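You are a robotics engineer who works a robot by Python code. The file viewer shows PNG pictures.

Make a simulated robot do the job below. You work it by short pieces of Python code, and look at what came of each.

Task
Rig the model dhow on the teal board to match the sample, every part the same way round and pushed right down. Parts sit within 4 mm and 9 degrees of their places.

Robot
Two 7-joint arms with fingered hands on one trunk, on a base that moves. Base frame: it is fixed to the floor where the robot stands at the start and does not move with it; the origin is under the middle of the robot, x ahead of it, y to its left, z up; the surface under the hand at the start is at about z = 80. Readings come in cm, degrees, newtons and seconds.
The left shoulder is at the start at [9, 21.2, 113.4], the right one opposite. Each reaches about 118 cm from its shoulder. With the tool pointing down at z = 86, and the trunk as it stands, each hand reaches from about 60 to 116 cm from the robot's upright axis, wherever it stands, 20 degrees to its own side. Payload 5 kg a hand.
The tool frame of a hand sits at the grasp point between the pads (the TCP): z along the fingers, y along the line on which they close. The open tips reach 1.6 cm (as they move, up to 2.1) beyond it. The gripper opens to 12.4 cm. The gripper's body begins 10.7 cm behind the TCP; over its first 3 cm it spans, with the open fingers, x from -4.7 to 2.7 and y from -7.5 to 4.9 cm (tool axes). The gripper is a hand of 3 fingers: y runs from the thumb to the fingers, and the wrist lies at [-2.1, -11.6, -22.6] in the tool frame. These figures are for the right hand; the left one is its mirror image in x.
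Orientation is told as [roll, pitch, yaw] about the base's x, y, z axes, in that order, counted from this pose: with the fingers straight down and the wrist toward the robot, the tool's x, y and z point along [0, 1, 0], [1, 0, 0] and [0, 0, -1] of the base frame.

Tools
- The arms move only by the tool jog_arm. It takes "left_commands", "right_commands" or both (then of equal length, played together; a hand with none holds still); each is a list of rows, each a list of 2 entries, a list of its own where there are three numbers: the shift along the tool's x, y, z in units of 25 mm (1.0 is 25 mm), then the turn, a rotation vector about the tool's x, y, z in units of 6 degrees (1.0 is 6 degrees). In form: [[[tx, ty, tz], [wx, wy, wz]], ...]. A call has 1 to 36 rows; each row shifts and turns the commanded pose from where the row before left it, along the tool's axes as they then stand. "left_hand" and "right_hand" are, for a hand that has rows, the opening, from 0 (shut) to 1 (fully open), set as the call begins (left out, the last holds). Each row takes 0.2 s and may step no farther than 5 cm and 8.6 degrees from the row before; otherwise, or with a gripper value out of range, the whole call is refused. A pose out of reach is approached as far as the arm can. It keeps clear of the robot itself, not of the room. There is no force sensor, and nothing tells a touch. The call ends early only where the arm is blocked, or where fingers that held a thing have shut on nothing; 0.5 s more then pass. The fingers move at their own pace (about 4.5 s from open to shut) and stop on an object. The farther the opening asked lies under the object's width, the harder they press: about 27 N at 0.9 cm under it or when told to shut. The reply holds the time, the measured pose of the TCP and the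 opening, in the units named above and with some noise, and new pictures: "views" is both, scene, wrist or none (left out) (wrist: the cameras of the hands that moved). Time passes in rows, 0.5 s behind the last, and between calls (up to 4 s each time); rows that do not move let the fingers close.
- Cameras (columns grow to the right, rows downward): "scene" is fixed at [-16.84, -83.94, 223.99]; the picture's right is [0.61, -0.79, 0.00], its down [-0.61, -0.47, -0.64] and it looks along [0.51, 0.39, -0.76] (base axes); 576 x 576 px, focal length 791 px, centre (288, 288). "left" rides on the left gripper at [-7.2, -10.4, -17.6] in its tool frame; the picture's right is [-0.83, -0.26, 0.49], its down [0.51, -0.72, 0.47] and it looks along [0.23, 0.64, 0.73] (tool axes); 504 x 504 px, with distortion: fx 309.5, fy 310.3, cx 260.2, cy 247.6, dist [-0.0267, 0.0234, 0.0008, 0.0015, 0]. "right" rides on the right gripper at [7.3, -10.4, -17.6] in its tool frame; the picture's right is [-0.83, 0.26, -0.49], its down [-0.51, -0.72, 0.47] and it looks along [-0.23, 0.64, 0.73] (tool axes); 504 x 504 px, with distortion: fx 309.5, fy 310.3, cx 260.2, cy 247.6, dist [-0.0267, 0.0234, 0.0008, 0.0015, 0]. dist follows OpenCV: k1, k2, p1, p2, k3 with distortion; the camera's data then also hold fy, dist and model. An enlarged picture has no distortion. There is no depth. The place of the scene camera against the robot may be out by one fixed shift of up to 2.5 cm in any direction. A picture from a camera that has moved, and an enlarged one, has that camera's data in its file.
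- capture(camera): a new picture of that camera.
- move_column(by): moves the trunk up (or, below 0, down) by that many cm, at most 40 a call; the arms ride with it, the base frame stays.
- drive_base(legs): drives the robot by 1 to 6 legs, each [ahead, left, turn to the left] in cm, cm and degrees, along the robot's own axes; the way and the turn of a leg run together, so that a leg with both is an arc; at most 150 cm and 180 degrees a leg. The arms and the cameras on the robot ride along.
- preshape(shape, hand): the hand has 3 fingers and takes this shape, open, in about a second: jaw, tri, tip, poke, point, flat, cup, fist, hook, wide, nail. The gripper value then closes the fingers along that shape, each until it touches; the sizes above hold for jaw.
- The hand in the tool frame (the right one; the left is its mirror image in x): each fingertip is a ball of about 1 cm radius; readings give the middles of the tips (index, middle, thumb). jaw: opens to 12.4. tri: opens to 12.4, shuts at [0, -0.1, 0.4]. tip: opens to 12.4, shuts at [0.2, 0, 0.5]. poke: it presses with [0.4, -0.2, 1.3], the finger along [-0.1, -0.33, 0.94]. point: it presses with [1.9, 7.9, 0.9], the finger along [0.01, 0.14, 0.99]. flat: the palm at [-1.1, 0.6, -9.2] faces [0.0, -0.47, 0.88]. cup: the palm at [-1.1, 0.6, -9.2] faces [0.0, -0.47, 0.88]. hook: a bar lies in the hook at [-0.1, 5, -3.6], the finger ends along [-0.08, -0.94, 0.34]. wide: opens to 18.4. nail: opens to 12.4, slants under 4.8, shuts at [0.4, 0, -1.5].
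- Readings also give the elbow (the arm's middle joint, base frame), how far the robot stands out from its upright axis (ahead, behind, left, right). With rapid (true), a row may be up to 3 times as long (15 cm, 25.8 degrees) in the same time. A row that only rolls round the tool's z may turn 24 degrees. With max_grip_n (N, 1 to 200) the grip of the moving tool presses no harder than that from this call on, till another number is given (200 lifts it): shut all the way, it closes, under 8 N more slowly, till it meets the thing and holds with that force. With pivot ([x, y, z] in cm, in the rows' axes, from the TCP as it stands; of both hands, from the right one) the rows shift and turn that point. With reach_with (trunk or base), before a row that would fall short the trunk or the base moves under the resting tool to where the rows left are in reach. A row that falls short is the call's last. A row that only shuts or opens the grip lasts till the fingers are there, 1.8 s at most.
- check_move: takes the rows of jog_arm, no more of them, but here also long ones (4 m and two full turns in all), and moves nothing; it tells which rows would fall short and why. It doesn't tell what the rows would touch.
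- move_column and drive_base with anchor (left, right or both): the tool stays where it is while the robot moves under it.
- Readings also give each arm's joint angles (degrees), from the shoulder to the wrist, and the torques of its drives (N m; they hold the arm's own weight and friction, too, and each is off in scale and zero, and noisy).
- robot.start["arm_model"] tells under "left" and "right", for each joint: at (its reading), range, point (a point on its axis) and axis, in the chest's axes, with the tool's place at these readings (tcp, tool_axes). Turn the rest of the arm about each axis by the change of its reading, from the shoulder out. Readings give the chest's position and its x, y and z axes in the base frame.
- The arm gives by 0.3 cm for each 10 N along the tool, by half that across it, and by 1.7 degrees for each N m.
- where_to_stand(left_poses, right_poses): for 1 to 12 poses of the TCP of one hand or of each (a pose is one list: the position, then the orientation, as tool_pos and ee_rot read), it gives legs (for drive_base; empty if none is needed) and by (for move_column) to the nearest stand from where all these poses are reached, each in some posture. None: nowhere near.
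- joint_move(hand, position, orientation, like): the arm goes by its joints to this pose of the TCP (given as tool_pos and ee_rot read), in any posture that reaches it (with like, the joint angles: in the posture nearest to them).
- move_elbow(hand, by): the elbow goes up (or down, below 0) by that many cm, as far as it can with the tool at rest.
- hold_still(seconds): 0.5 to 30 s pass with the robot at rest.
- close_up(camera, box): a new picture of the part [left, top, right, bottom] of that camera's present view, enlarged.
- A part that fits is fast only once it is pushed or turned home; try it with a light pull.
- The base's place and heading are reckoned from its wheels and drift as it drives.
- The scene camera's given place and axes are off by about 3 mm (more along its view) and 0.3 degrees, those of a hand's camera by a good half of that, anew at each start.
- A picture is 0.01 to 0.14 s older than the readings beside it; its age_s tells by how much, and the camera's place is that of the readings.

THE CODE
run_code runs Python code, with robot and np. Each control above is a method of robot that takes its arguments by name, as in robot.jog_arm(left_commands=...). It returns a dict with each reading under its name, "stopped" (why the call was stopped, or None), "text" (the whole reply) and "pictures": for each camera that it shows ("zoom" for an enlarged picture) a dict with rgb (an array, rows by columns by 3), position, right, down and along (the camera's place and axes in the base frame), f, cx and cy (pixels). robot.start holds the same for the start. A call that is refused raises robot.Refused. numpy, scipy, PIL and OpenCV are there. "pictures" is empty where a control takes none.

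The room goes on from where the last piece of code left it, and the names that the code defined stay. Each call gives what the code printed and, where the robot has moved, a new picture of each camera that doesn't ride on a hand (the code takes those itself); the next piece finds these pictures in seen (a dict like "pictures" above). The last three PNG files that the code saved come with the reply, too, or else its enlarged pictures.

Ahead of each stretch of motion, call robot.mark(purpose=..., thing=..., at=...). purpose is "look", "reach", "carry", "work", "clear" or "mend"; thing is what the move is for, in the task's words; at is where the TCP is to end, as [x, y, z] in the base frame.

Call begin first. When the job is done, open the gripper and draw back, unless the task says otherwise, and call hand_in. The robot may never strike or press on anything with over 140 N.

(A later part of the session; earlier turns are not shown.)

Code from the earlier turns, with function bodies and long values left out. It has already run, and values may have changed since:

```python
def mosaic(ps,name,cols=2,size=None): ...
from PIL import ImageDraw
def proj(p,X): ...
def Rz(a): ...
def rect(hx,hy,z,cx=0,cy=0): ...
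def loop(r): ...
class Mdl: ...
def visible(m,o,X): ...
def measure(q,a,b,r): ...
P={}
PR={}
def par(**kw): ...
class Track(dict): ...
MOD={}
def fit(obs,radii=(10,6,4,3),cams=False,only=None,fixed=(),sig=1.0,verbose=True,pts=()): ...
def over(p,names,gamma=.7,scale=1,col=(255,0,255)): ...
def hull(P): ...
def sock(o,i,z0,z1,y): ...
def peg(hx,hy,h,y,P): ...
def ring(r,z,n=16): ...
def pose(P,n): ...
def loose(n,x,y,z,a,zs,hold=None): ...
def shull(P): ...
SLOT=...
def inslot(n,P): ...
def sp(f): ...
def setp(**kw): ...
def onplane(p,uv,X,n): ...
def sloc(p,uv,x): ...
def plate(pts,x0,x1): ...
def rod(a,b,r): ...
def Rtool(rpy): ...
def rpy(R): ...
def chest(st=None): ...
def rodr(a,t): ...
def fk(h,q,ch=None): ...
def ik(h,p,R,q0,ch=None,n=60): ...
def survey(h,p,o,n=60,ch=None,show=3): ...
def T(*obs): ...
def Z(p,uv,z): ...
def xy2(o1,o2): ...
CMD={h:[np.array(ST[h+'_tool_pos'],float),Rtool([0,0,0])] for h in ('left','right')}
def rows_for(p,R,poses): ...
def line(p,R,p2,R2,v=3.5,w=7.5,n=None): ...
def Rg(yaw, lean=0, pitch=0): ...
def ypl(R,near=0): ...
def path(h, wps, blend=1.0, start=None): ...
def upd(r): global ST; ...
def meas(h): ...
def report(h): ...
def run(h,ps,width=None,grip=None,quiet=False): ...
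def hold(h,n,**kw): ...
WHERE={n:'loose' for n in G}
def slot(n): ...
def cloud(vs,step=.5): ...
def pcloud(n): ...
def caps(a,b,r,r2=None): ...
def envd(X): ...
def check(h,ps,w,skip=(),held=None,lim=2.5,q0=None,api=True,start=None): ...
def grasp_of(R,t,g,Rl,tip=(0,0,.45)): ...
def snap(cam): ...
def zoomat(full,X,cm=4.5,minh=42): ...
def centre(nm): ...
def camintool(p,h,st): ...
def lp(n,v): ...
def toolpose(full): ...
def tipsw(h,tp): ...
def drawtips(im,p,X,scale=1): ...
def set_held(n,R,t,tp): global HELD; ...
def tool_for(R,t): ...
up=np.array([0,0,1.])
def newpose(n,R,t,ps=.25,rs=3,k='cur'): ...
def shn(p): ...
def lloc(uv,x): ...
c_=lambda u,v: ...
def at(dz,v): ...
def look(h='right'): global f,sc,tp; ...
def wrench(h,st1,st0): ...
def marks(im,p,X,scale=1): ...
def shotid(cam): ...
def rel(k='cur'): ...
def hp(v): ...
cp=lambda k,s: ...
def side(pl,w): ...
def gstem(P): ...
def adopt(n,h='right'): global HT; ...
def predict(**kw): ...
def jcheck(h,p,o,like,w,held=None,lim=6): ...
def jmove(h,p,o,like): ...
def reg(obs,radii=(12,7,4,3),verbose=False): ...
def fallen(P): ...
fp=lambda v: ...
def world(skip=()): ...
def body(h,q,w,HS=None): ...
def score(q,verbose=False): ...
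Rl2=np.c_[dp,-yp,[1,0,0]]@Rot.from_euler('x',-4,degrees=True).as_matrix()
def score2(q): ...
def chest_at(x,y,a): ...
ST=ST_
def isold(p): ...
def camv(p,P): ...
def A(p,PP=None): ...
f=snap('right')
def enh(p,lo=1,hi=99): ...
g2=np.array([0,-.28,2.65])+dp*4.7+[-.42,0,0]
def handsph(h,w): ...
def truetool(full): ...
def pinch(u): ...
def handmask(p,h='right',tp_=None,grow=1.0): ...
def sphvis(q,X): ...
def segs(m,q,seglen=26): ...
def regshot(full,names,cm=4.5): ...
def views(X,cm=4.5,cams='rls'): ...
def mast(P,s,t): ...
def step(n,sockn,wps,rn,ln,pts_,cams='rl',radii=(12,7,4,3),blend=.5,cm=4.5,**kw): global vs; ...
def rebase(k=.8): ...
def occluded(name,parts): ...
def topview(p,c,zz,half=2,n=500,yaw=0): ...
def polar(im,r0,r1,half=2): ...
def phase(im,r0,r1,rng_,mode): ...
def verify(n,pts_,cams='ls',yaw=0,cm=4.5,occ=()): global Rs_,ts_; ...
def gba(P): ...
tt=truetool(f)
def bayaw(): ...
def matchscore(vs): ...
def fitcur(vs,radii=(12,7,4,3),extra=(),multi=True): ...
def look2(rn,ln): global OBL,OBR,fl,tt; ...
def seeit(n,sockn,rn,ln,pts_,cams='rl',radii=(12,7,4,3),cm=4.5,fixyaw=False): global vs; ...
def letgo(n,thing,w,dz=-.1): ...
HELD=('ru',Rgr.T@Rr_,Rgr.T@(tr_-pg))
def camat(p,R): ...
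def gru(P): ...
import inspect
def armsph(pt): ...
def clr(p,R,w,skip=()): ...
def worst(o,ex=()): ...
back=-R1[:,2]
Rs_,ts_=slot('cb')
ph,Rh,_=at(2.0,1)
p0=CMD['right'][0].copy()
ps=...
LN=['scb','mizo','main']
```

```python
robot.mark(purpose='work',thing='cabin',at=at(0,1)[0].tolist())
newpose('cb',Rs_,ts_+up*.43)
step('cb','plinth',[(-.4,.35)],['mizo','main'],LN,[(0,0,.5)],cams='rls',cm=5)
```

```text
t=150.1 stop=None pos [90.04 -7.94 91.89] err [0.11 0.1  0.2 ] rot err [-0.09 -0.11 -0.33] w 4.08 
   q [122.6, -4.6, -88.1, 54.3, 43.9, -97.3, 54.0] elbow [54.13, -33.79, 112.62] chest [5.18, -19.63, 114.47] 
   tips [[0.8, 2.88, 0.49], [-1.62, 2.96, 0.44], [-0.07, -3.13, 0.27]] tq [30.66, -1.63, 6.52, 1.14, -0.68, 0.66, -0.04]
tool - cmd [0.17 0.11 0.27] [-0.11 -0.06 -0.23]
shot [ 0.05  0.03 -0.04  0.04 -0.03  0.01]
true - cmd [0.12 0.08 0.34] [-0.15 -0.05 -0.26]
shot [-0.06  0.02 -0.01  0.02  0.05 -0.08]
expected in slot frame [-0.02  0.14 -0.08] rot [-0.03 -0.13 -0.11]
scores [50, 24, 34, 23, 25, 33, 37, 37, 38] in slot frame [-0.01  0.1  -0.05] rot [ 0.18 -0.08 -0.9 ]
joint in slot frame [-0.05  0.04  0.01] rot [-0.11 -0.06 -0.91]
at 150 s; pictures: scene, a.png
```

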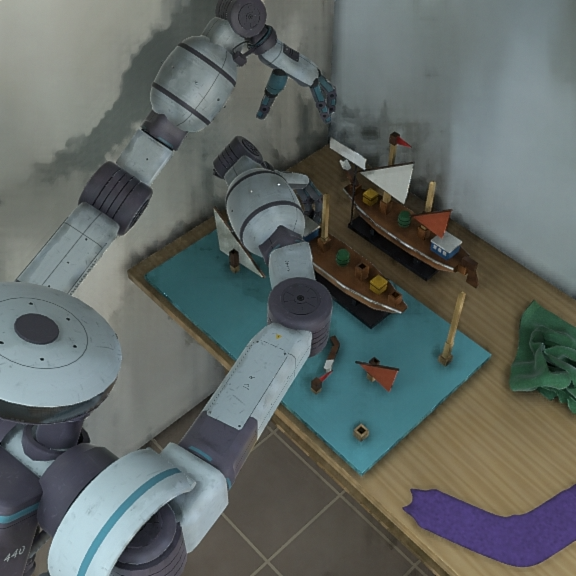

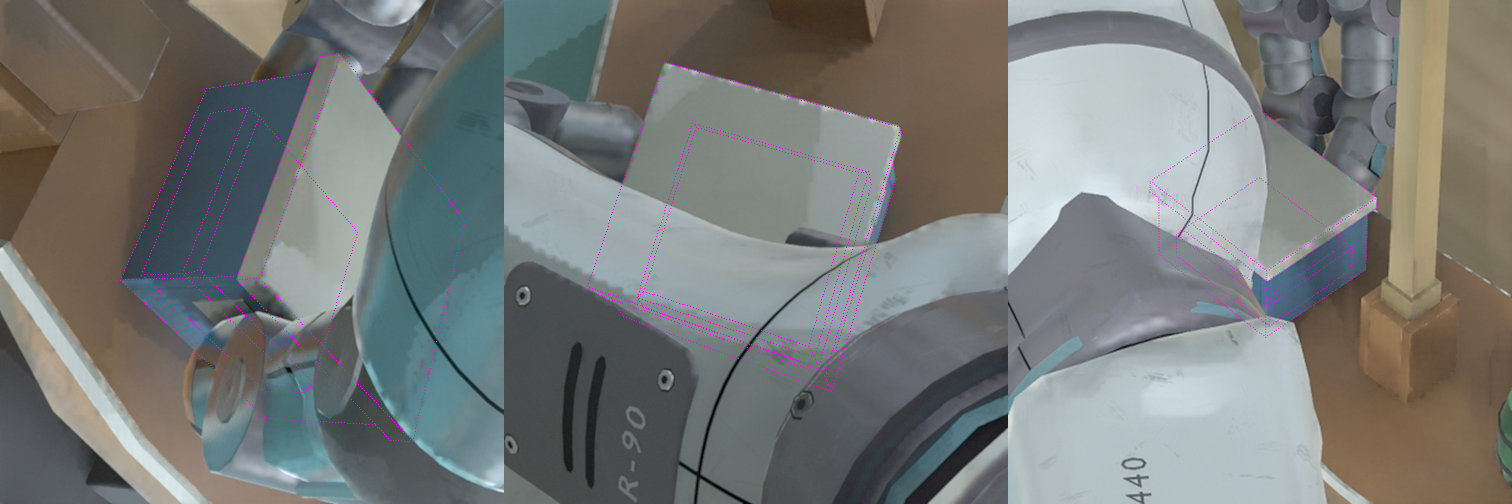

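```python
WHERE['cb']='set'
print({k:round(float(P[k]),2) for k in ['sw','fcw','fc','st_h','cW','pw','sKy','sKz']+[f'c{k}{a}' for k in 'ACDEB' for a in 'yz']})
Rf,tf=fallen(P);print(Rf,tf,g2,Rl2,SLOT['st'](P),slot('st'))
for n in ['st','fl','R','m']: print(n,pose(P,'l'+n)[1])
sc=snap('scene')
p=zoomat(sc,Rf@np.array([0,-1,5])+tf,10,minh=20)
p2=zoomat(sc,centre('sst'),7,minh=20)
mosaic([over(p,['fst'],gamma=.6),over(p2,[],gamma=.6)],'b.png',cols=2,size=800)
```

```text
{'sw': 0.65, 'fcw': 0.17, 'fc': 0.18, 'st_h': 2.65, 'cW': 0.64, 'pw': 0.63, 'sKy': -1.17, 'sKz': 2.62, 'cAy': -2.42, 'cAz': 6.0, 'cCy': -4.02, 'cCz': 7.79, 'cDy': -5.01, 'cDz': 7.8, 'cEy': -5.31, 'cEz': 7.19, 'cBy': -4.01, 'cBz': 5.61}
[[ 0.    0.86 -0.51]
 [ 0.   -0.51 -0.86]
 [-1.    0.    0.  ]] [ 73.62 -28.85  82.22] [-0.42 -3.46  6.12] [[ 0.   -0.07  1.  ]
 [-0.68 -0.74 -0.05]
 [ 0.74 -0.67 -0.05]] [0, np.float64(-9.999994235358036), 0] (array([[ 0.99,  0.16,  0.  ],
       [-0.16,  0.99, -0.  ],
       [-0.  ,  0.  ,  1.  ]]), array([ 85.17, -37.09,  89.78]))
st [ 69.66 -27.42  81.59]
fl [ 60.35 -34.    82.78]
R [ 70.21 -41.77  83.59]
m [ 57.07 -47.65  81.57]
at 150 s; pictures: b.png
```

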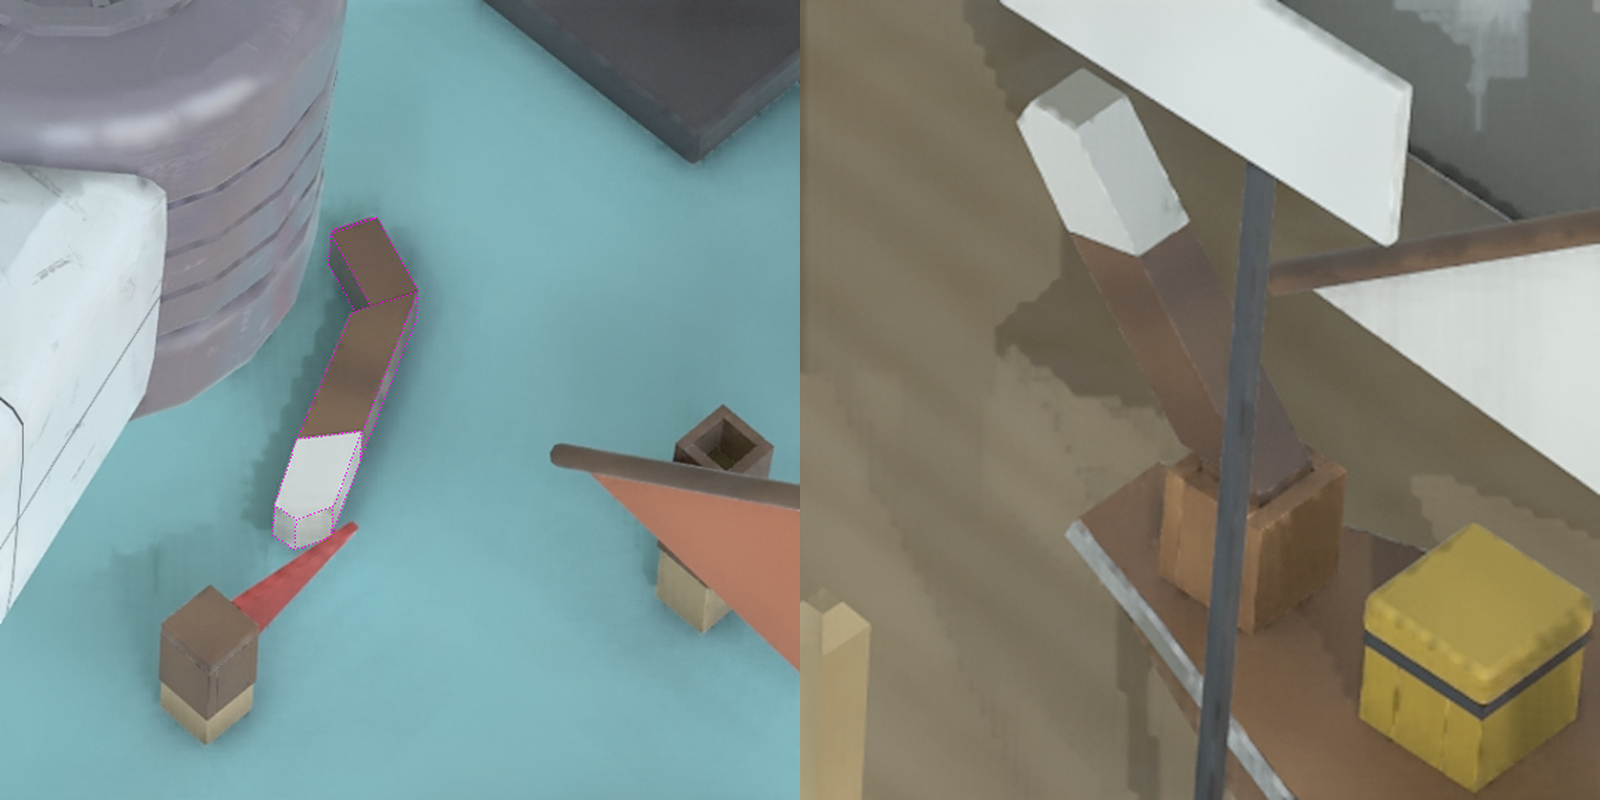

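```python
g3=np.array(g2,float);g3[0]=-.32
for sh in (0,.3):
    gg=g3+np.array([0,-.68,.73])*sh
    pg,R1=grasp_of(Rf,tf,gg,Rl2,tip=(0,-.1,.4));o=ypl(R1,100);a=clr(pg,R1,2.4);print(pg,o,{k:round(float(v),2) for k,v in a.items() if v<1.5})
    Rs2,ts2=slot('st');pp,Rp=grasp_of(Rs2,ts2,gg,Rl2,tip=(0,-.1,.4));b=clr(pp,Rp,3);print(pp,rpy(Rp),{k:round(float(v),2) for k,v in b.items() if v<4})
p0=CMD['right'][0]+up*.3;bk=-CMD['right'][1][:,2]
ps=path('right',[(p0+up*3.2,None,1.4),([85,-8.5,96.5],(8,24,1),2.5),([76,-15,96],(50,12,0),3.5),(pg+up*9+[0,1,0],(100,2,-3),3.5),(pg+up*5,o,2.5),(pg+up*2.2,o,1.6)],start=(p0,CMD['right'][1]))
ps2=ps+line(*ps[-1],pg,R1,v=1)
ws=np.r_[[5.8]*5,np.maximum(2.4,5.8-.5*np.arange(len(ps2)-5))]
q=check('right',ps2,ws,lim=2.5)
```

```text
[ 67.53 -32.3   82.94] [107.09  -0.    -4.  ] {('index', 'st'): 0.59, ('index', 'board'): 0.02, ('middle', 'st'): 0.6, ('middle', 'holders'): -0.13, ('middle', 'board'): 0.02, ('thumb', 'R'): 1.03, ('thumb', 'st'): 0.4, ('thumb', 'board'): -0.19}
[ 83.88 -40.43  95.84] [  86.34   42.37 -104.8 ] {('middle', 'stsock'): 2.3, ('middle', 'hull'): 2.28, ('palm', 'R'): 3.34}
[ 67.24 -32.39  82.94] [107.09  -0.    -4.  ] {('index', 'st'): 0.62, ('index', 'board'): 0.02, ('middle', 'st'): 0.58, ('middle', 'holders'): -0.01, ('middle', 'board'): 0.02, ('thumb', 'R'): 1.1, ('thumb', 'st'): 0.4, ('thumb', 'board'): -0.19}
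[ 83.85 -40.63  96.06] [  86.34   42.37 -104.8 ] {('middle', 'stsock'): 2.56, ('middle', 'hull'): 2.57, ('palm', 'R'): 3.42}
25 rows; q end [102.  47. -70.  96. 112. -76. -64.] margin 16 elbow [ 39.9  -73.46 101.56] 
 near: {('index', 'cb'): (0.45, 1), ('index', 'plinth'): (1.23, 0), ('index', 'hull'): (0.96, 0), ('middle', 'cb'): (0.51, 0), ('middle', 'plinth'): (1.91, 0), ('middle', 'hull'): (2.1, 0), ('thumb', 'cb'): (0.57, 0), ('thumb', 'plinth'): (1.64, 0), ('thumb', 'hull'): (1.61, 0), ('wrist', 'other arm'): (2.06, 3), ('index', 'st'): (0.62, 24), ('middle', 'st'): (0.58, 24), ('middle', 'holders'): (-0.01, 24), ('thumb', 'R'): (1.1, 24), ('thumb', 'fl'): (1.6, 21), ('thumb', 'st'): (0.4, 24), ('index', 'board'): (0.02, 24), ('middle', 'board'): (0.02, 24), ('thumb', 'board'): (-0.19, 24), ('index', 'holders'): (2.08, 24)}
  every row is in reach
at 150 s; pictures: scene
```

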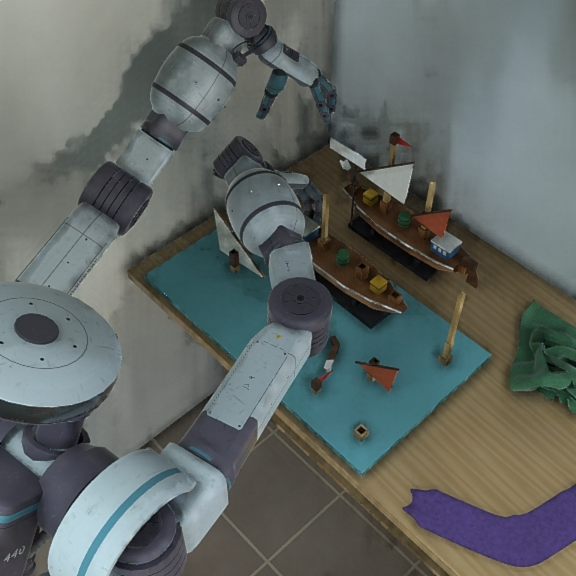

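```python
gg=g3+np.array([0,-.68,.73])*.45
pg,R1=grasp_of(Rf,tf,gg,Rl2,tip=(0,-.05,.4));o=ypl(R1,100)
letgo('cb','cabin',5.8)
robot.mark(purpose='mend',thing='fallen stem post',at=pg.tolist())
p0=CMD['right'][0]
ps=path('right',[(p0+up*3.2,None,1.4),([85,-8.5,96.5],(8,24,1),2.5),([76,-15,96],(50,12,0),3.5),(pg+up*9+[0,1,0],(100,2,-3),3.5),(pg+up*5,o,2.5),(pg+up*2.0,o,1.6)])
run('right',ps[:4],quiet=True)
run('right',ps[4:],width=2.1)
look2(['lR','fst','lfl'],['scb','mizo','main'])
ims=verify('cb',[(0,0,1.5)],cams='ls')
mosaic([f]+ims+[over(p,[n],gamma=.6) for n,p in OBR],'b.png',cols=3,size=560)
```

```text
width 5.55 152.0
t=157.4 stop=None pos [ 67.23 -32.39  85.07] err [0.12 0.09 0.13] rot err [-0.1  -0.03 -0.19] w 2.1 
   q [103.3, 46.9, -69.2, 96.6, 112.7, -76.9, -62.7] elbow [40.21, -73.69, 102.14] chest [5.24, -19.6, 114.46] 
   tips [[0.83, 2.02, 0.47], [-1.58, 1.96, 0.49], [0.01, -2.09, 0.37]] tq [26.66, 3.42, 10.82, 4.31, 0.56, 0.85, 0.04]
tool - cmd [-0.11  0.14  0.1 ] [-0.13 -0.05 -0.17]
shot [ 0.07  0.11 -0.06  0.07  0.03  0.05]
true - cmd [0.03 0.05 0.11] [-0.2  -0.11 -0.16]
shot [-0.06  0.03  0.    0.02  0.05 -0.07]
cb scores [80, 42, 51, 62, 53, 37, 80, 80, 42] in slot frame [-0.05  0.01  0.03] rot [-0.05 -0.11 -0.29]
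at 157 s; pictures: scene, b.png
```

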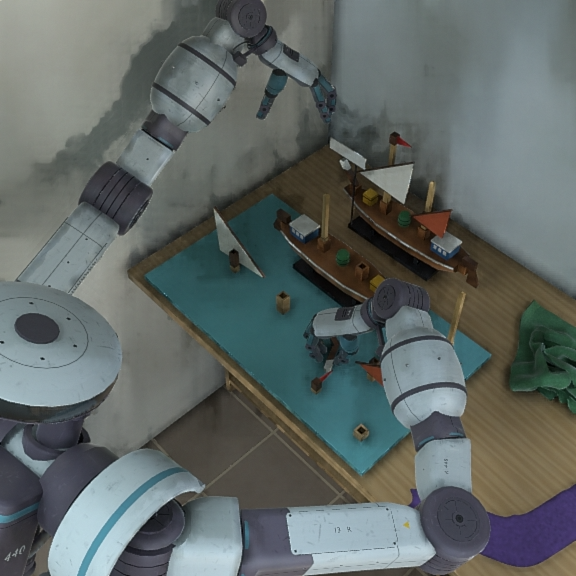

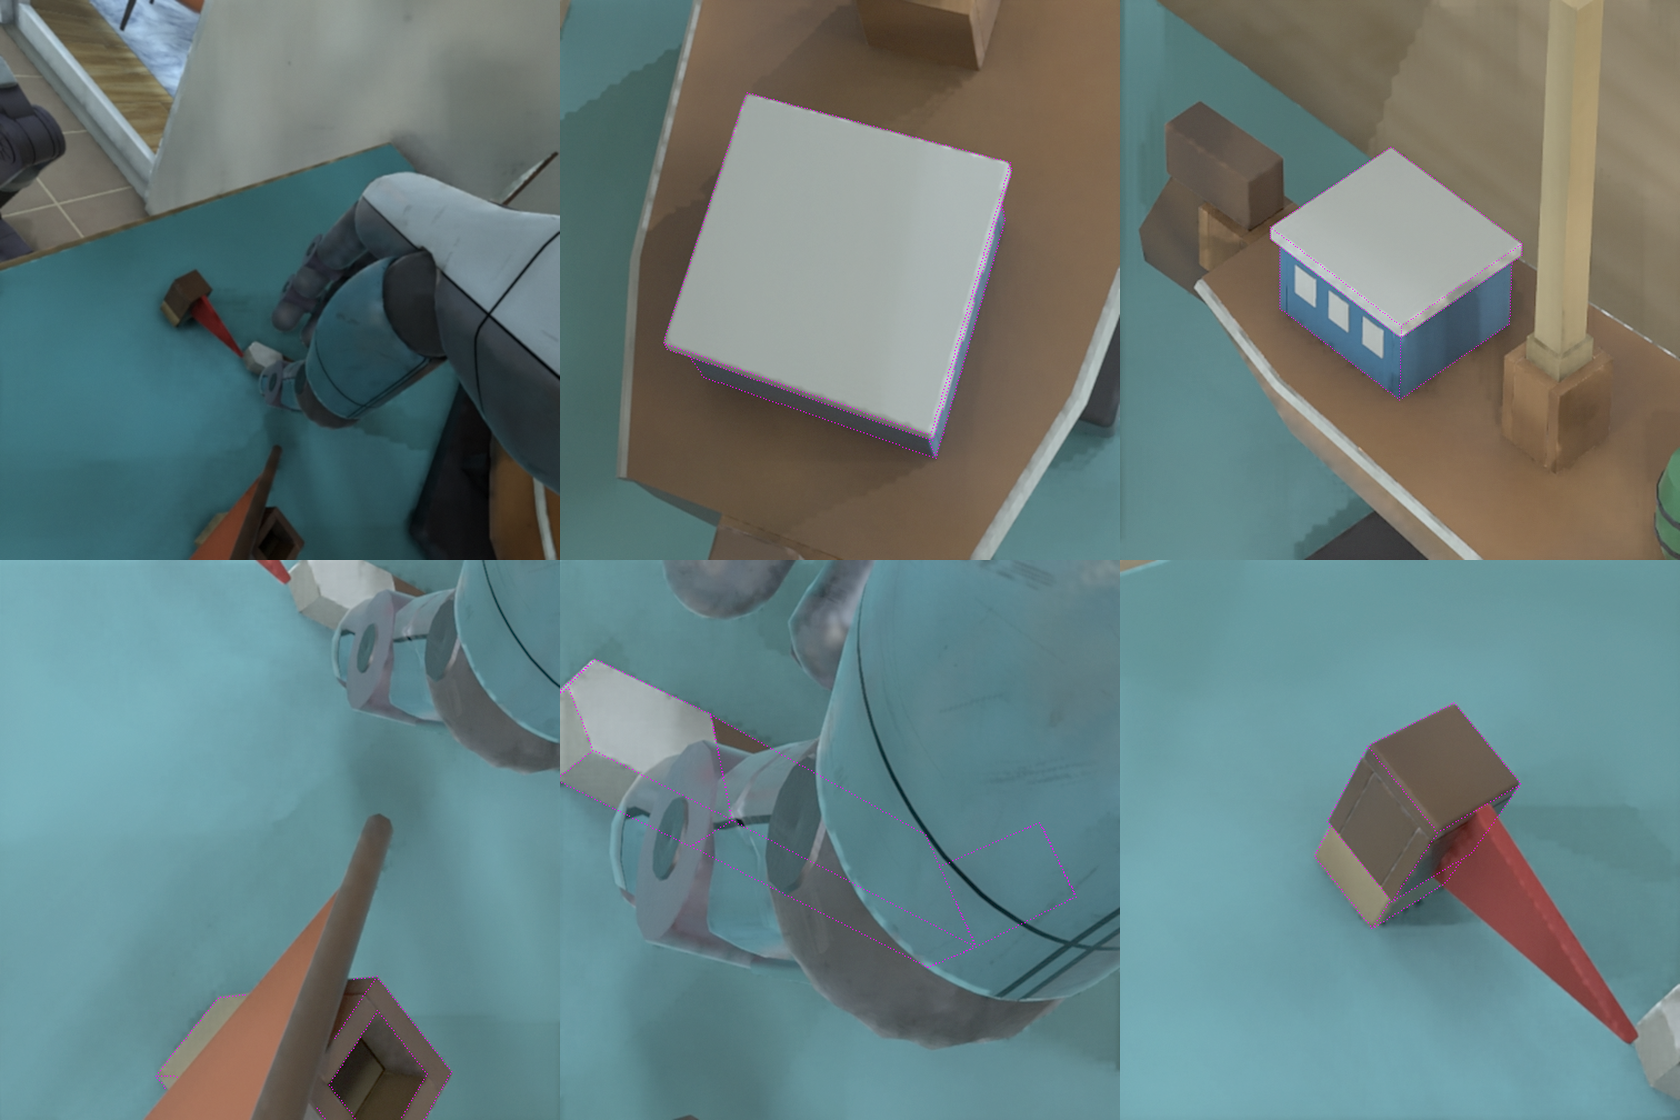

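```python
def tipsin(Rb,tb,tool=None):
    p,R=tt if tool is None else tool
    return np.array([Rb.T@(R@np.array(t)+p-tb) for t in ST['right_fingertips']])
print([k for k in ST if 'tip' in k])
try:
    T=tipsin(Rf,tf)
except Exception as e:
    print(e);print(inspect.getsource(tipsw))
B=np.array([[-1,0,0],[0,.74,.67],[0,-.67,.74]])
print('height above board, across (faces .79 2.23), along\n',T@B.T+[.64,0,0])
p=zoomat(sc,pg+up*1,5,minh=20)
im=over(p,['fst'],gamma=.6);d=ImageDraw.Draw(im)
for t in ST['right_fingertips']:
    X=tt[1]@np.array(t)+tt[0];u,v=proj(A(p),X)[0];r=A(p)['f']/np.dot(X-A(p)['position'],A(p)['along']);d.ellipse([u-r,v-r,u+r,v+r],outline='yellow')
mosaic([im],'b.png',size=900)
```

```text
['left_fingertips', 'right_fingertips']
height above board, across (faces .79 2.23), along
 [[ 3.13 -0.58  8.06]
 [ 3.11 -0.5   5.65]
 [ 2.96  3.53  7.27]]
at 157 s; pictures: b.png
```

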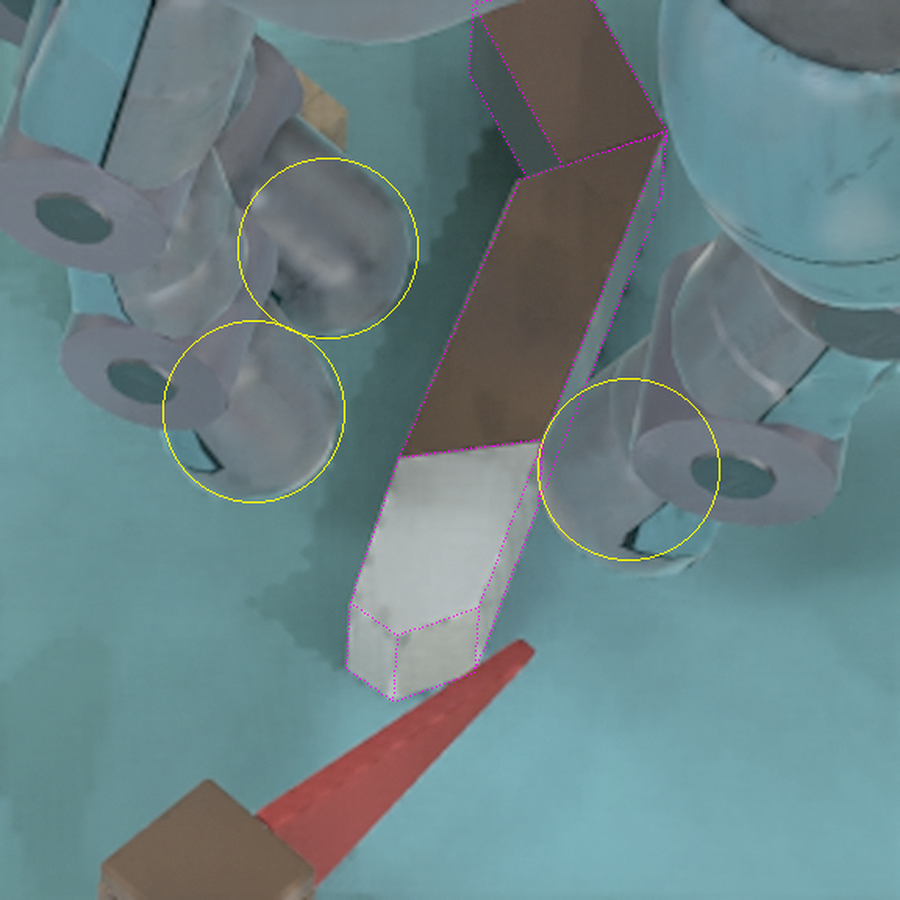

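```python
pq=CMD['right'][0]-up*2.1
run('right',path('right',[(pq+up*.6,(o[0],0,-3),.9),(pq,None,.4)],blend=.6))
look2(['lR','fst','lfl'],[])
print(tipsin(Rf,tf)@B.T+[.64,0,0])
def tipim(p,names):
    im=over(p,names,gamma=.6);d=ImageDraw.Draw(im)
    for t in ST['right_fingertips']:
        X=tt[1]@np.array(t)+tt[0];u,v=proj(A(p),X)[0];r=A(p)['f']/np.dot(X-A(p)['position'],A(p)['along']);d.ellipse([u-r,v-r,u+r,v+r],outline='yellow')
    return im
mosaic([tipim(zoomat(sc,pg+[1,1.5,0],6,minh=20),['fst']),tipim(zoomat(f,pg,4),['fst'])],'b.png',size=800)
```

```text
t=158.3 stop=None pos [ 67.04 -32.39  83.35] err [-0.07  0.09  0.51] rot err [ 0.24 -0.45 -0.02] w 2.08 
   q [102.1, 46.8, -69.5, 96.7, 111.0, -76.1, -63.3] elbow [39.8, -73.53, 101.54] chest [5.12, -19.75, 114.47] 
   tips [[0.83, 2.02, 0.47], [-1.49, 1.99, 0.55], [0.05, -2.11, 0.31]] tq [23.47, 2.09, 7.57, 3.63, -0.15, 1.47, -0.12]
tool - cmd [-0.11  0.09  0.56] [ 0.19 -0.37 -0.07]
shot [-0.03  0.06  0.03  0.09  0.04  0.09]
true - cmd [-0.07  0.04  0.48] [ 0.1  -0.45 -0.02]
[[ 1.37 -0.59  8.16]
 [ 1.31 -0.55  5.84]
 [ 1.33  3.54  7.4 ]]
at 158 s; pictures: scene, b.png
```

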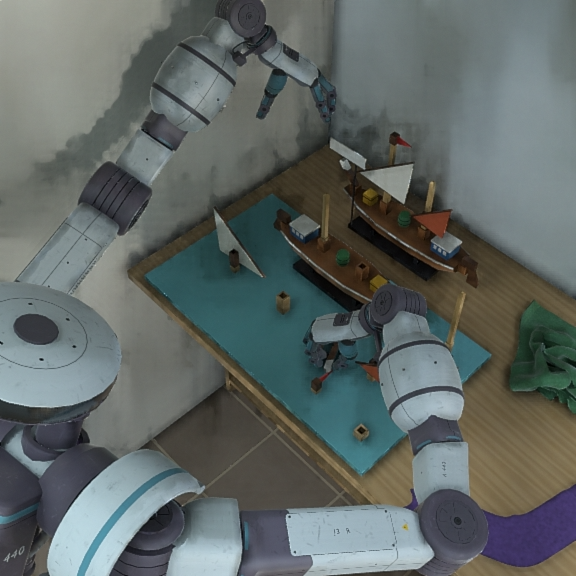

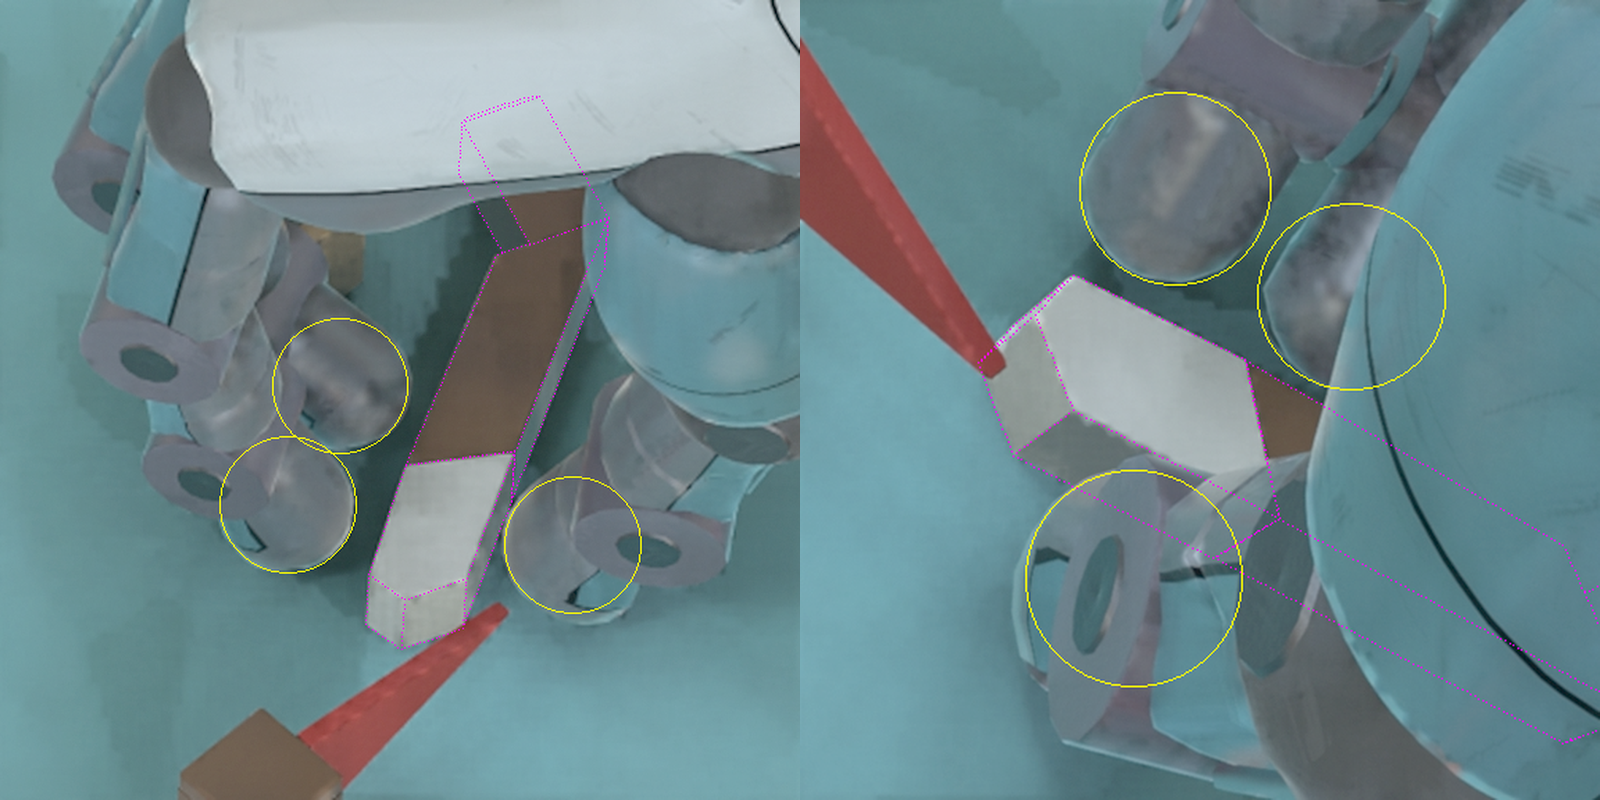

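```python
q=np.array(ST['right_joint angles'],float);x,Rr,pts,ax=fk('right',q)
dt=np.array([23.47,2.09,7.57,3.63,-0.15,1.47,-0.12])-np.array([26.66,3.42,10.82,4.31,0.56,0.85,0.04])
for nm,c in dict(holder=[-1.5,3.8,-.3],thumb=[0,-2.3,1.5],index=[.8,2,1.5],middle=[-1.5,2,1.5],yard=[-1.2,-5,-.8]).items():
    X=Rr@np.array(c)+x;J=np.array([np.cross(ax[i],X-pts[i]) for i in range(7)]);w=1/np.array([.6,.5,.5,.7,.1,.12,.06])
    F,res,_,_=np.linalg.lstsq(-J*w[:,None],dt*w,rcond=None);print(nm,F,res)
hol=MOD['lst'](P).V[-1];print(cloud([hol]).min(0),cloud([hol]).max(0))
Hc=(cloud([hol])-tt[0])@tt[1];print(Hc[np.argsort(Hc[:,1])[:5]], Hc[np.argsort(np.linalg.norm(Hc-[-1.5,2.7,-1],axis=1))[:5]])
sc=snap('scene');p=zoomat(sc,np.array([69,-28.5,83.6]),3,minh=20)
m=Mdl();m.E=[e for e in MOD['lst'](P).E if max(e[0][2],e[1][2])<84.1];m.V=[hol]
mosaic([over(p,[m],gamma=.6),over(p,[],gamma=.6)],'b.png',size=800)
```

```text
holder [-0.02 -0.04  0.06] [6.83]
thumb [-0.02 -0.02  0.07] [4.06]
index [-0.02 -0.03  0.07] [2.12]
middle [-0.02 -0.03  0.07] [2.62]
yard [-0.03 -0.02  0.07] [6.95]
[ 68.26 -28.7   81.58] [ 70.85 -26.11  83.54]
[[-4.35  2.47  1.91]
 [-4.35  2.49  1.59]
 [-4.35  2.51  1.26]
 [-4.36  2.52  0.93]
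 [-4.36  2.54  0.61]] [[-2.39  3.6  -0.01]
 [-2.67  3.45 -0.01]
 [-2.72  3.43 -0.01]
 [-2.38  3.58  0.32]
 [-2.56  3.92  0.01]]
at 158 s; pictures: b.png
```

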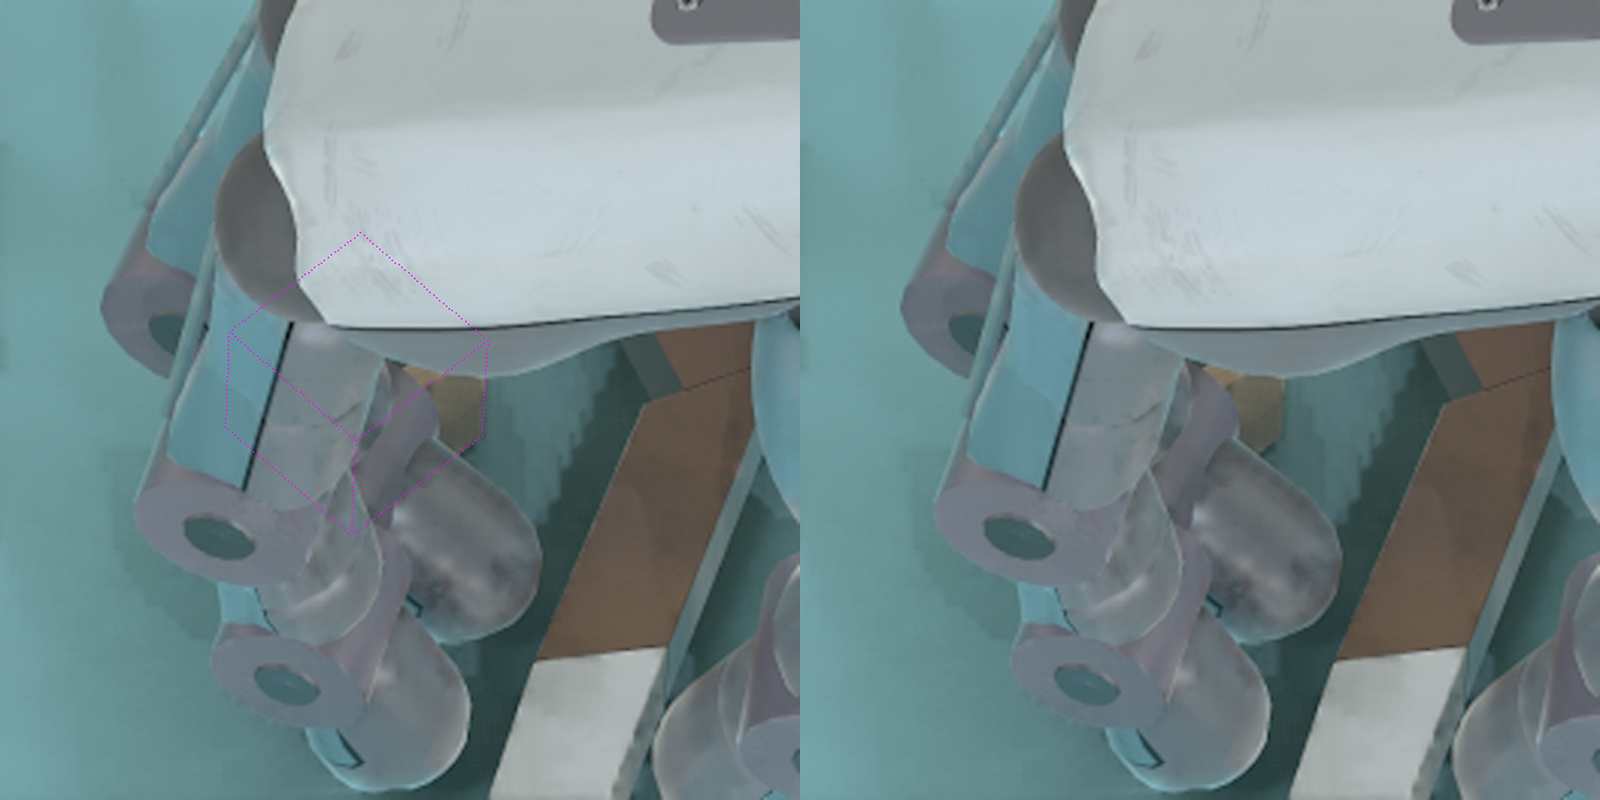

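```python
st0=dict(ST)
xt=CMD['right'][1][:,0];pq2=pq+xt*.1
run('right',path('right',[(pq+up*.45,(o[0]+1,0,-3),.5),(pq2+up*.45,(o[0]+8,0,-3),1),(pq2,None,.3)],blend=.5))
look2(['lR','fst','lfl'],[])
print(tipsin(Rf,tf)@B.T+[.64,0,0],wrench('right',ST,st0))
mosaic([tipim(zoomat(sc,pg+[1,1.5,0],6,minh=20),['fst']),tipim(zoomat(f,pg,4),['fst'])],'b.png',size=800)
```

```text
t=159.8 stop=None pos [ 66.99 -32.41  83.31] err [-0.03  0.1   0.47] rot err [-0.09 -0.04 -0.29] w 2.25 
   q [102.5, 44.6, -69.3, 94.0, 112.7, -81.7, -69.9] elbow [41.08, -71.94, 101.1] chest [5.15, -19.73, 114.46] 
   tips [[0.83, 2.02, 0.47], [-1.5, 1.95, 0.47], [0.14, -2.07, 0.27]] tq [23.59, 2.9, 8.05, 3.45, -0.16, 1.31, -0.26]
tool - cmd [-0.19  0.15  0.53] [-0.07 -0.   -0.1 ]
shot [0.13 0.01 0.03 0.04 0.09 0.21]
true - cmd [-0.09  0.23  0.56] [-0.15 -0.14  0.07]
[[ 1.45 -0.64  8.5 ]
 [ 1.45 -0.88  6.19]
 [ 1.45  3.32  7.27]] [-0.1   0.98 -0.55]
at 160 s; pictures: scene, b.png
```

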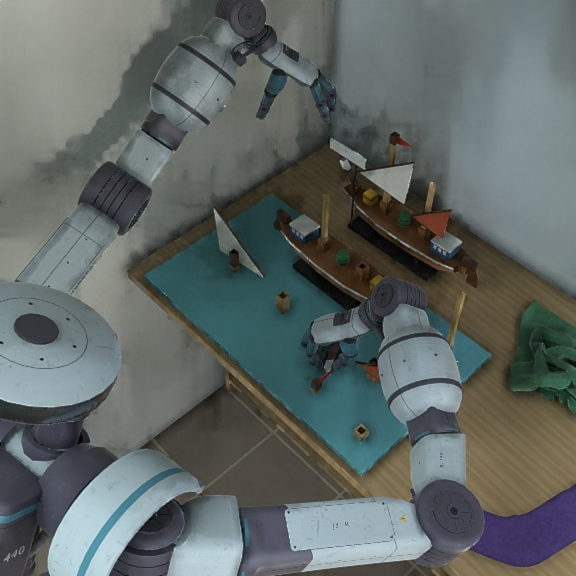

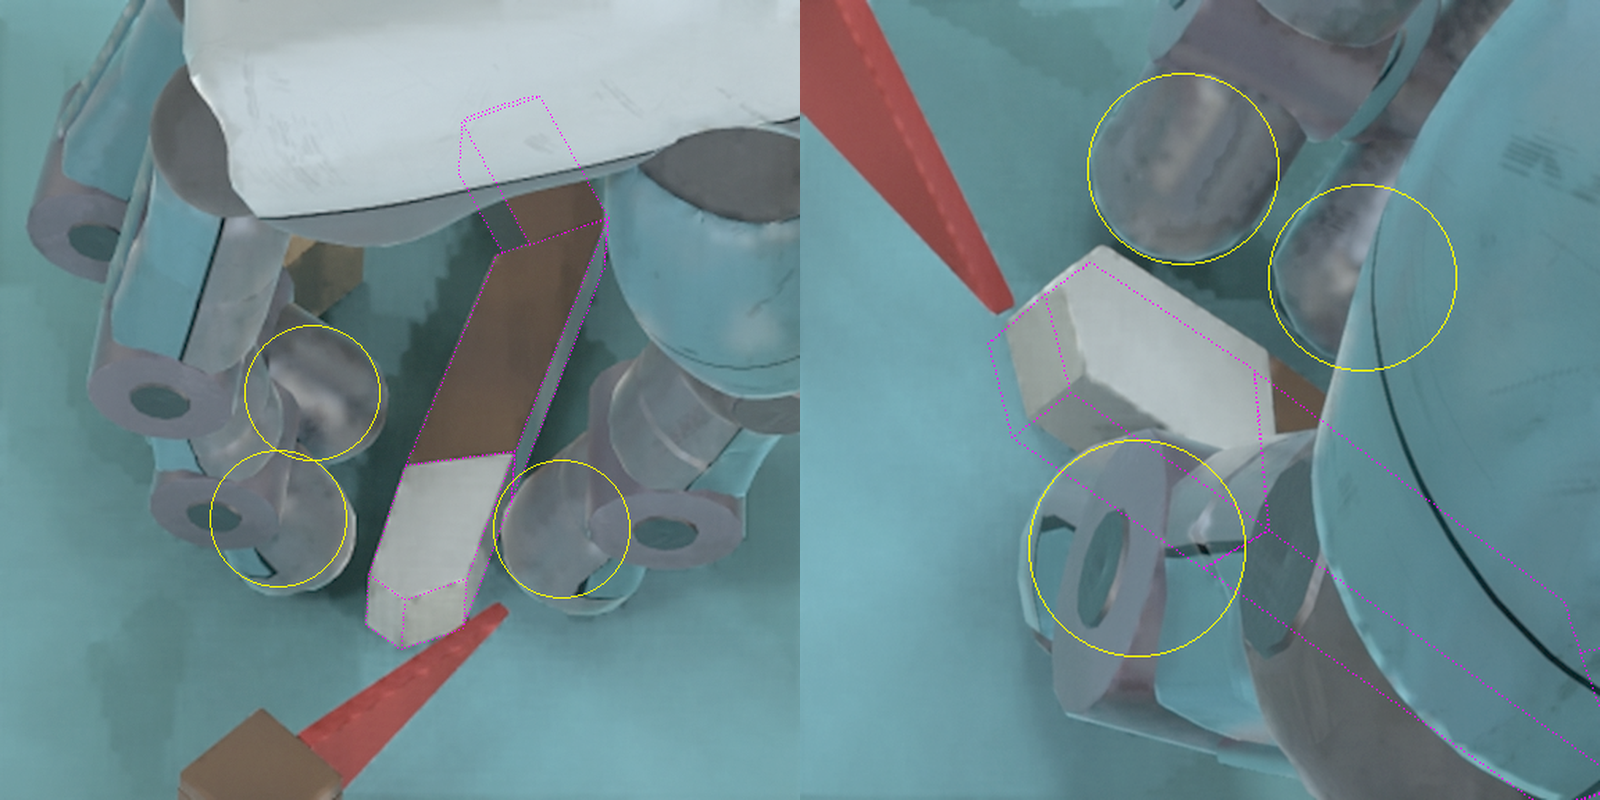

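```python
for i in range(6): P[f"{f['shot']}_{i}"]=[-.05,.06,.03,.09,.04,.09][i]
OBR=regshot(f,['lR','fst','lfl']);tt=truetool(f);print(tipsin(Rf,tf)@B.T+[.64,0,0])
fl=snap('left');xl,Rl_,_,_=fk('left',ST['left_joint angles']);print(ST['left_fingertips'])
tl=toolpose(fl)
LT=[tl[1]@np.array(t)+tl[0] for t in ST['left_fingertips']]
RT=[tt[1]@np.array(t)+tt[0] for t in ST['right_fingertips']]
def g_(p,Xs,gam=.5):
    im=over(p,[],gamma=gam);d=ImageDraw.Draw(im)
    for X in Xs:
        u,v=proj(A(p),X)[0];r=A(p)['f']/np.dot(X-A(p)['position'],A(p)['along']);d.ellipse([u-r,v-r,u+r,v+r],outline='yellow')
    return im
ims=[g_(zoomat(fl,LT[2],2.5,minh=30),LT),g_(zoomat(fl,LT[0],3,minh=30),LT),g_(zoomat(sc,LT[2]+up,3,minh=15),[]),g_(zoomat(sc,LT[0]+up,3.5,minh=15),[]),g_(zoomat(f,RT[2],2.2,minh=30),RT),g_(zoomat(f,RT[0],2.2,minh=30),RT)]
mosaic(ims,'b.png',cols=3,size=560)
```

```text
shot [-0.05  0.17 -0.01  0.08 -0.05 -0.02]
true - cmd [-0.05  0.04  0.43] [-0.09 -0.05 -0.18]
[[ 1.32 -0.45  8.51]
 [ 1.32 -0.69  6.2 ]
 [ 1.32  3.51  7.3 ]]
[[-1.02, 7.02, 0.4], [1.56, 7.21, 0.45], [0.0, -7.24, 0.18]]
at 160 s; pictures: b.png
```

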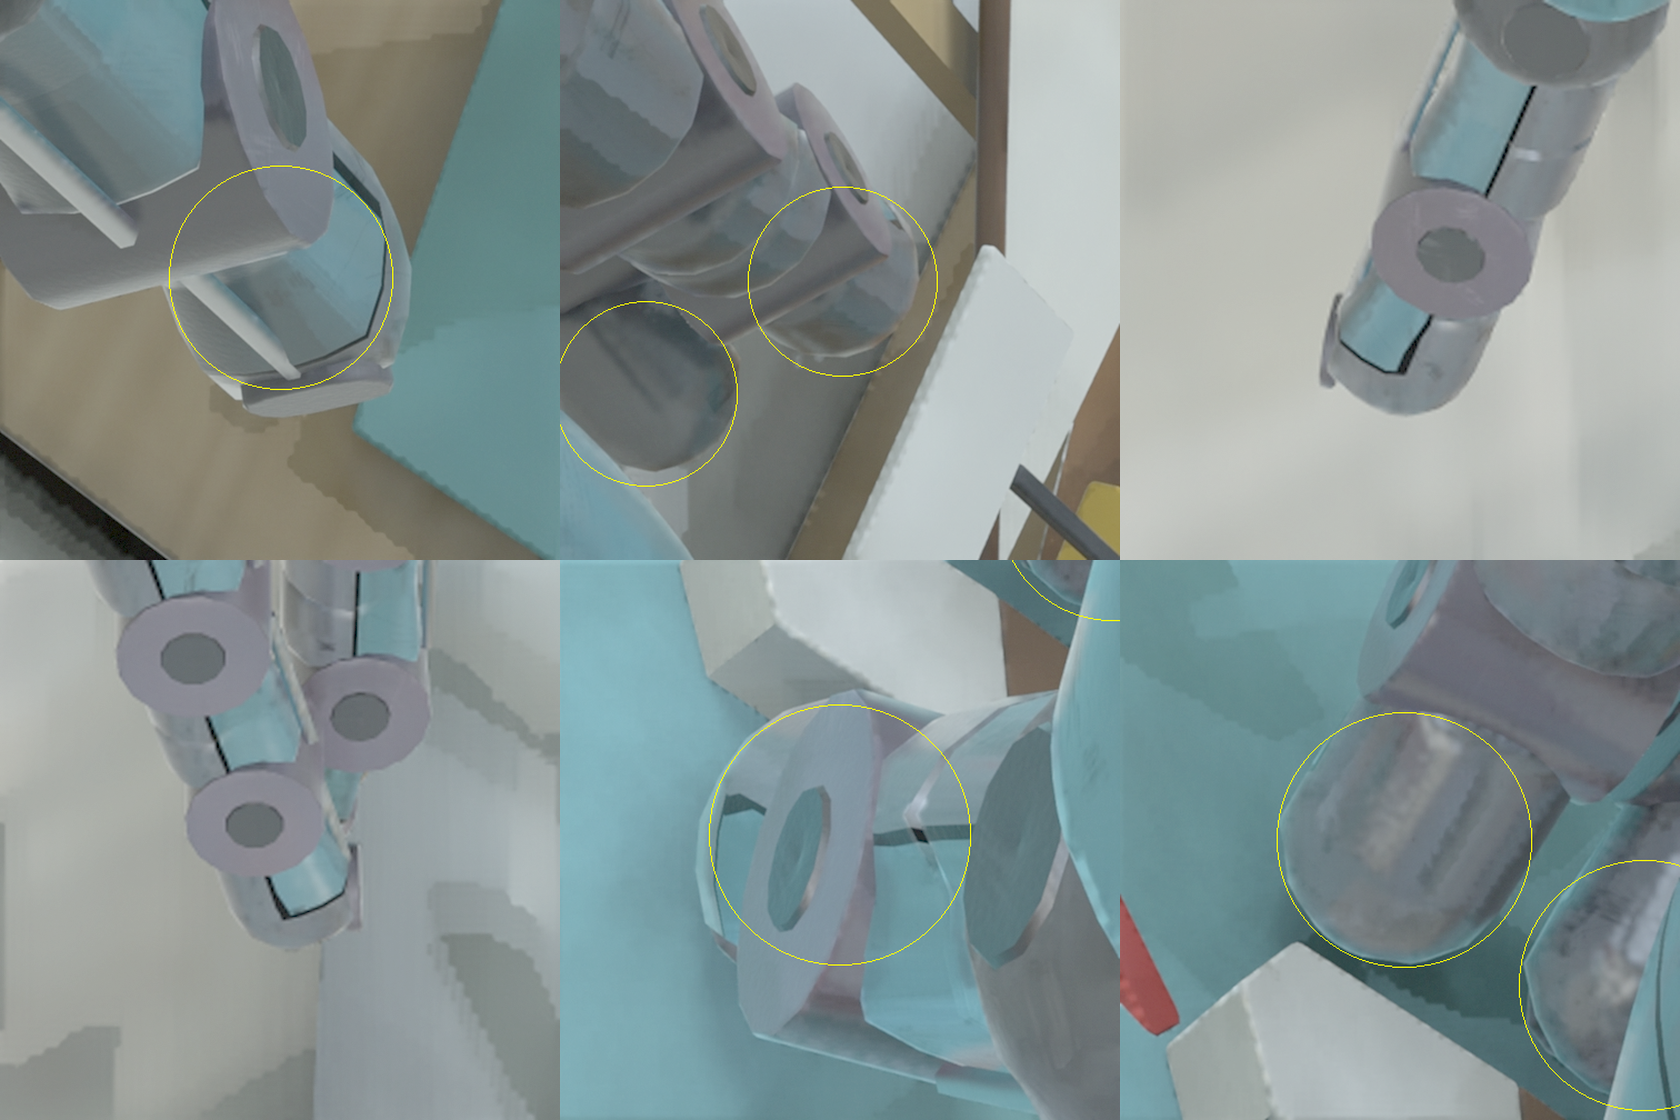

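```python
run('right',[(CMD['right'][0]+up*.17,CMD['right'][1])],quiet=True)
hold('right',1,width=0,grip=5)
look()
for i in range(6): P[f"{f['shot']}_{i}"]=[0,0,0,.09,0,.04][i]
def guess(full,err):
    d=np.array(err)-(toolpose(full)[0]-CMD['right'][0])
    for i in range(3): P[f"{full['shot']}_{i}"]=d[i]
guess(f,[-.05,.04,.25])
OBR=regshot(f,['lR','lfl']);tt=truetool(f)
vs=[handmask(zoomat(f,pg,4)),zoomat(sc,pg+[2,1,0],6,minh=20)]
print([P[k] for k in ('fx','fy','fa')],[PR[k] for k in ('fx','fy','fa')])
mosaic([tipim(p,['fst']) for p in vs],'b.png',size=800)
```

```text
t=161.8 stop=None pos [ 67.01 -32.51  83.24] err [-0.01  0.    0.23] rot err [-0.09 -0.04 -0.29] w 0.93 
   q [102.5, 44.6, -69.3, 93.9, 112.7, -81.8, -69.8] elbow [41.05, -71.94, 101.45] chest [5.16, -19.77, 114.46] 
   tips [[0.92, 1.24, 0.48], [-1.44, 1.28, 0.42], [0.07, -1.89, 0.38]] tq [24.16, 2.07, 8.23, 4.35, 0.47, 1.38, -0.16]
tool - cmd [0.04 0.07 0.38] [-0.1   0.04 -0.27]
shot [-0.11  0.08 -0.03  0.01  0.03  0.04]
true - cmd [ 0.02 -0.06  0.3 ] [-0.13  0.02 -0.23]
[np.float64(73.6226210539876), np.float64(-28.848183640382885), np.float64(-120.40817200259806)] [(73.0, 1), (-29.0, 1), (-135.0, 20)]
at 162 s; pictures: scene, b.png
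```

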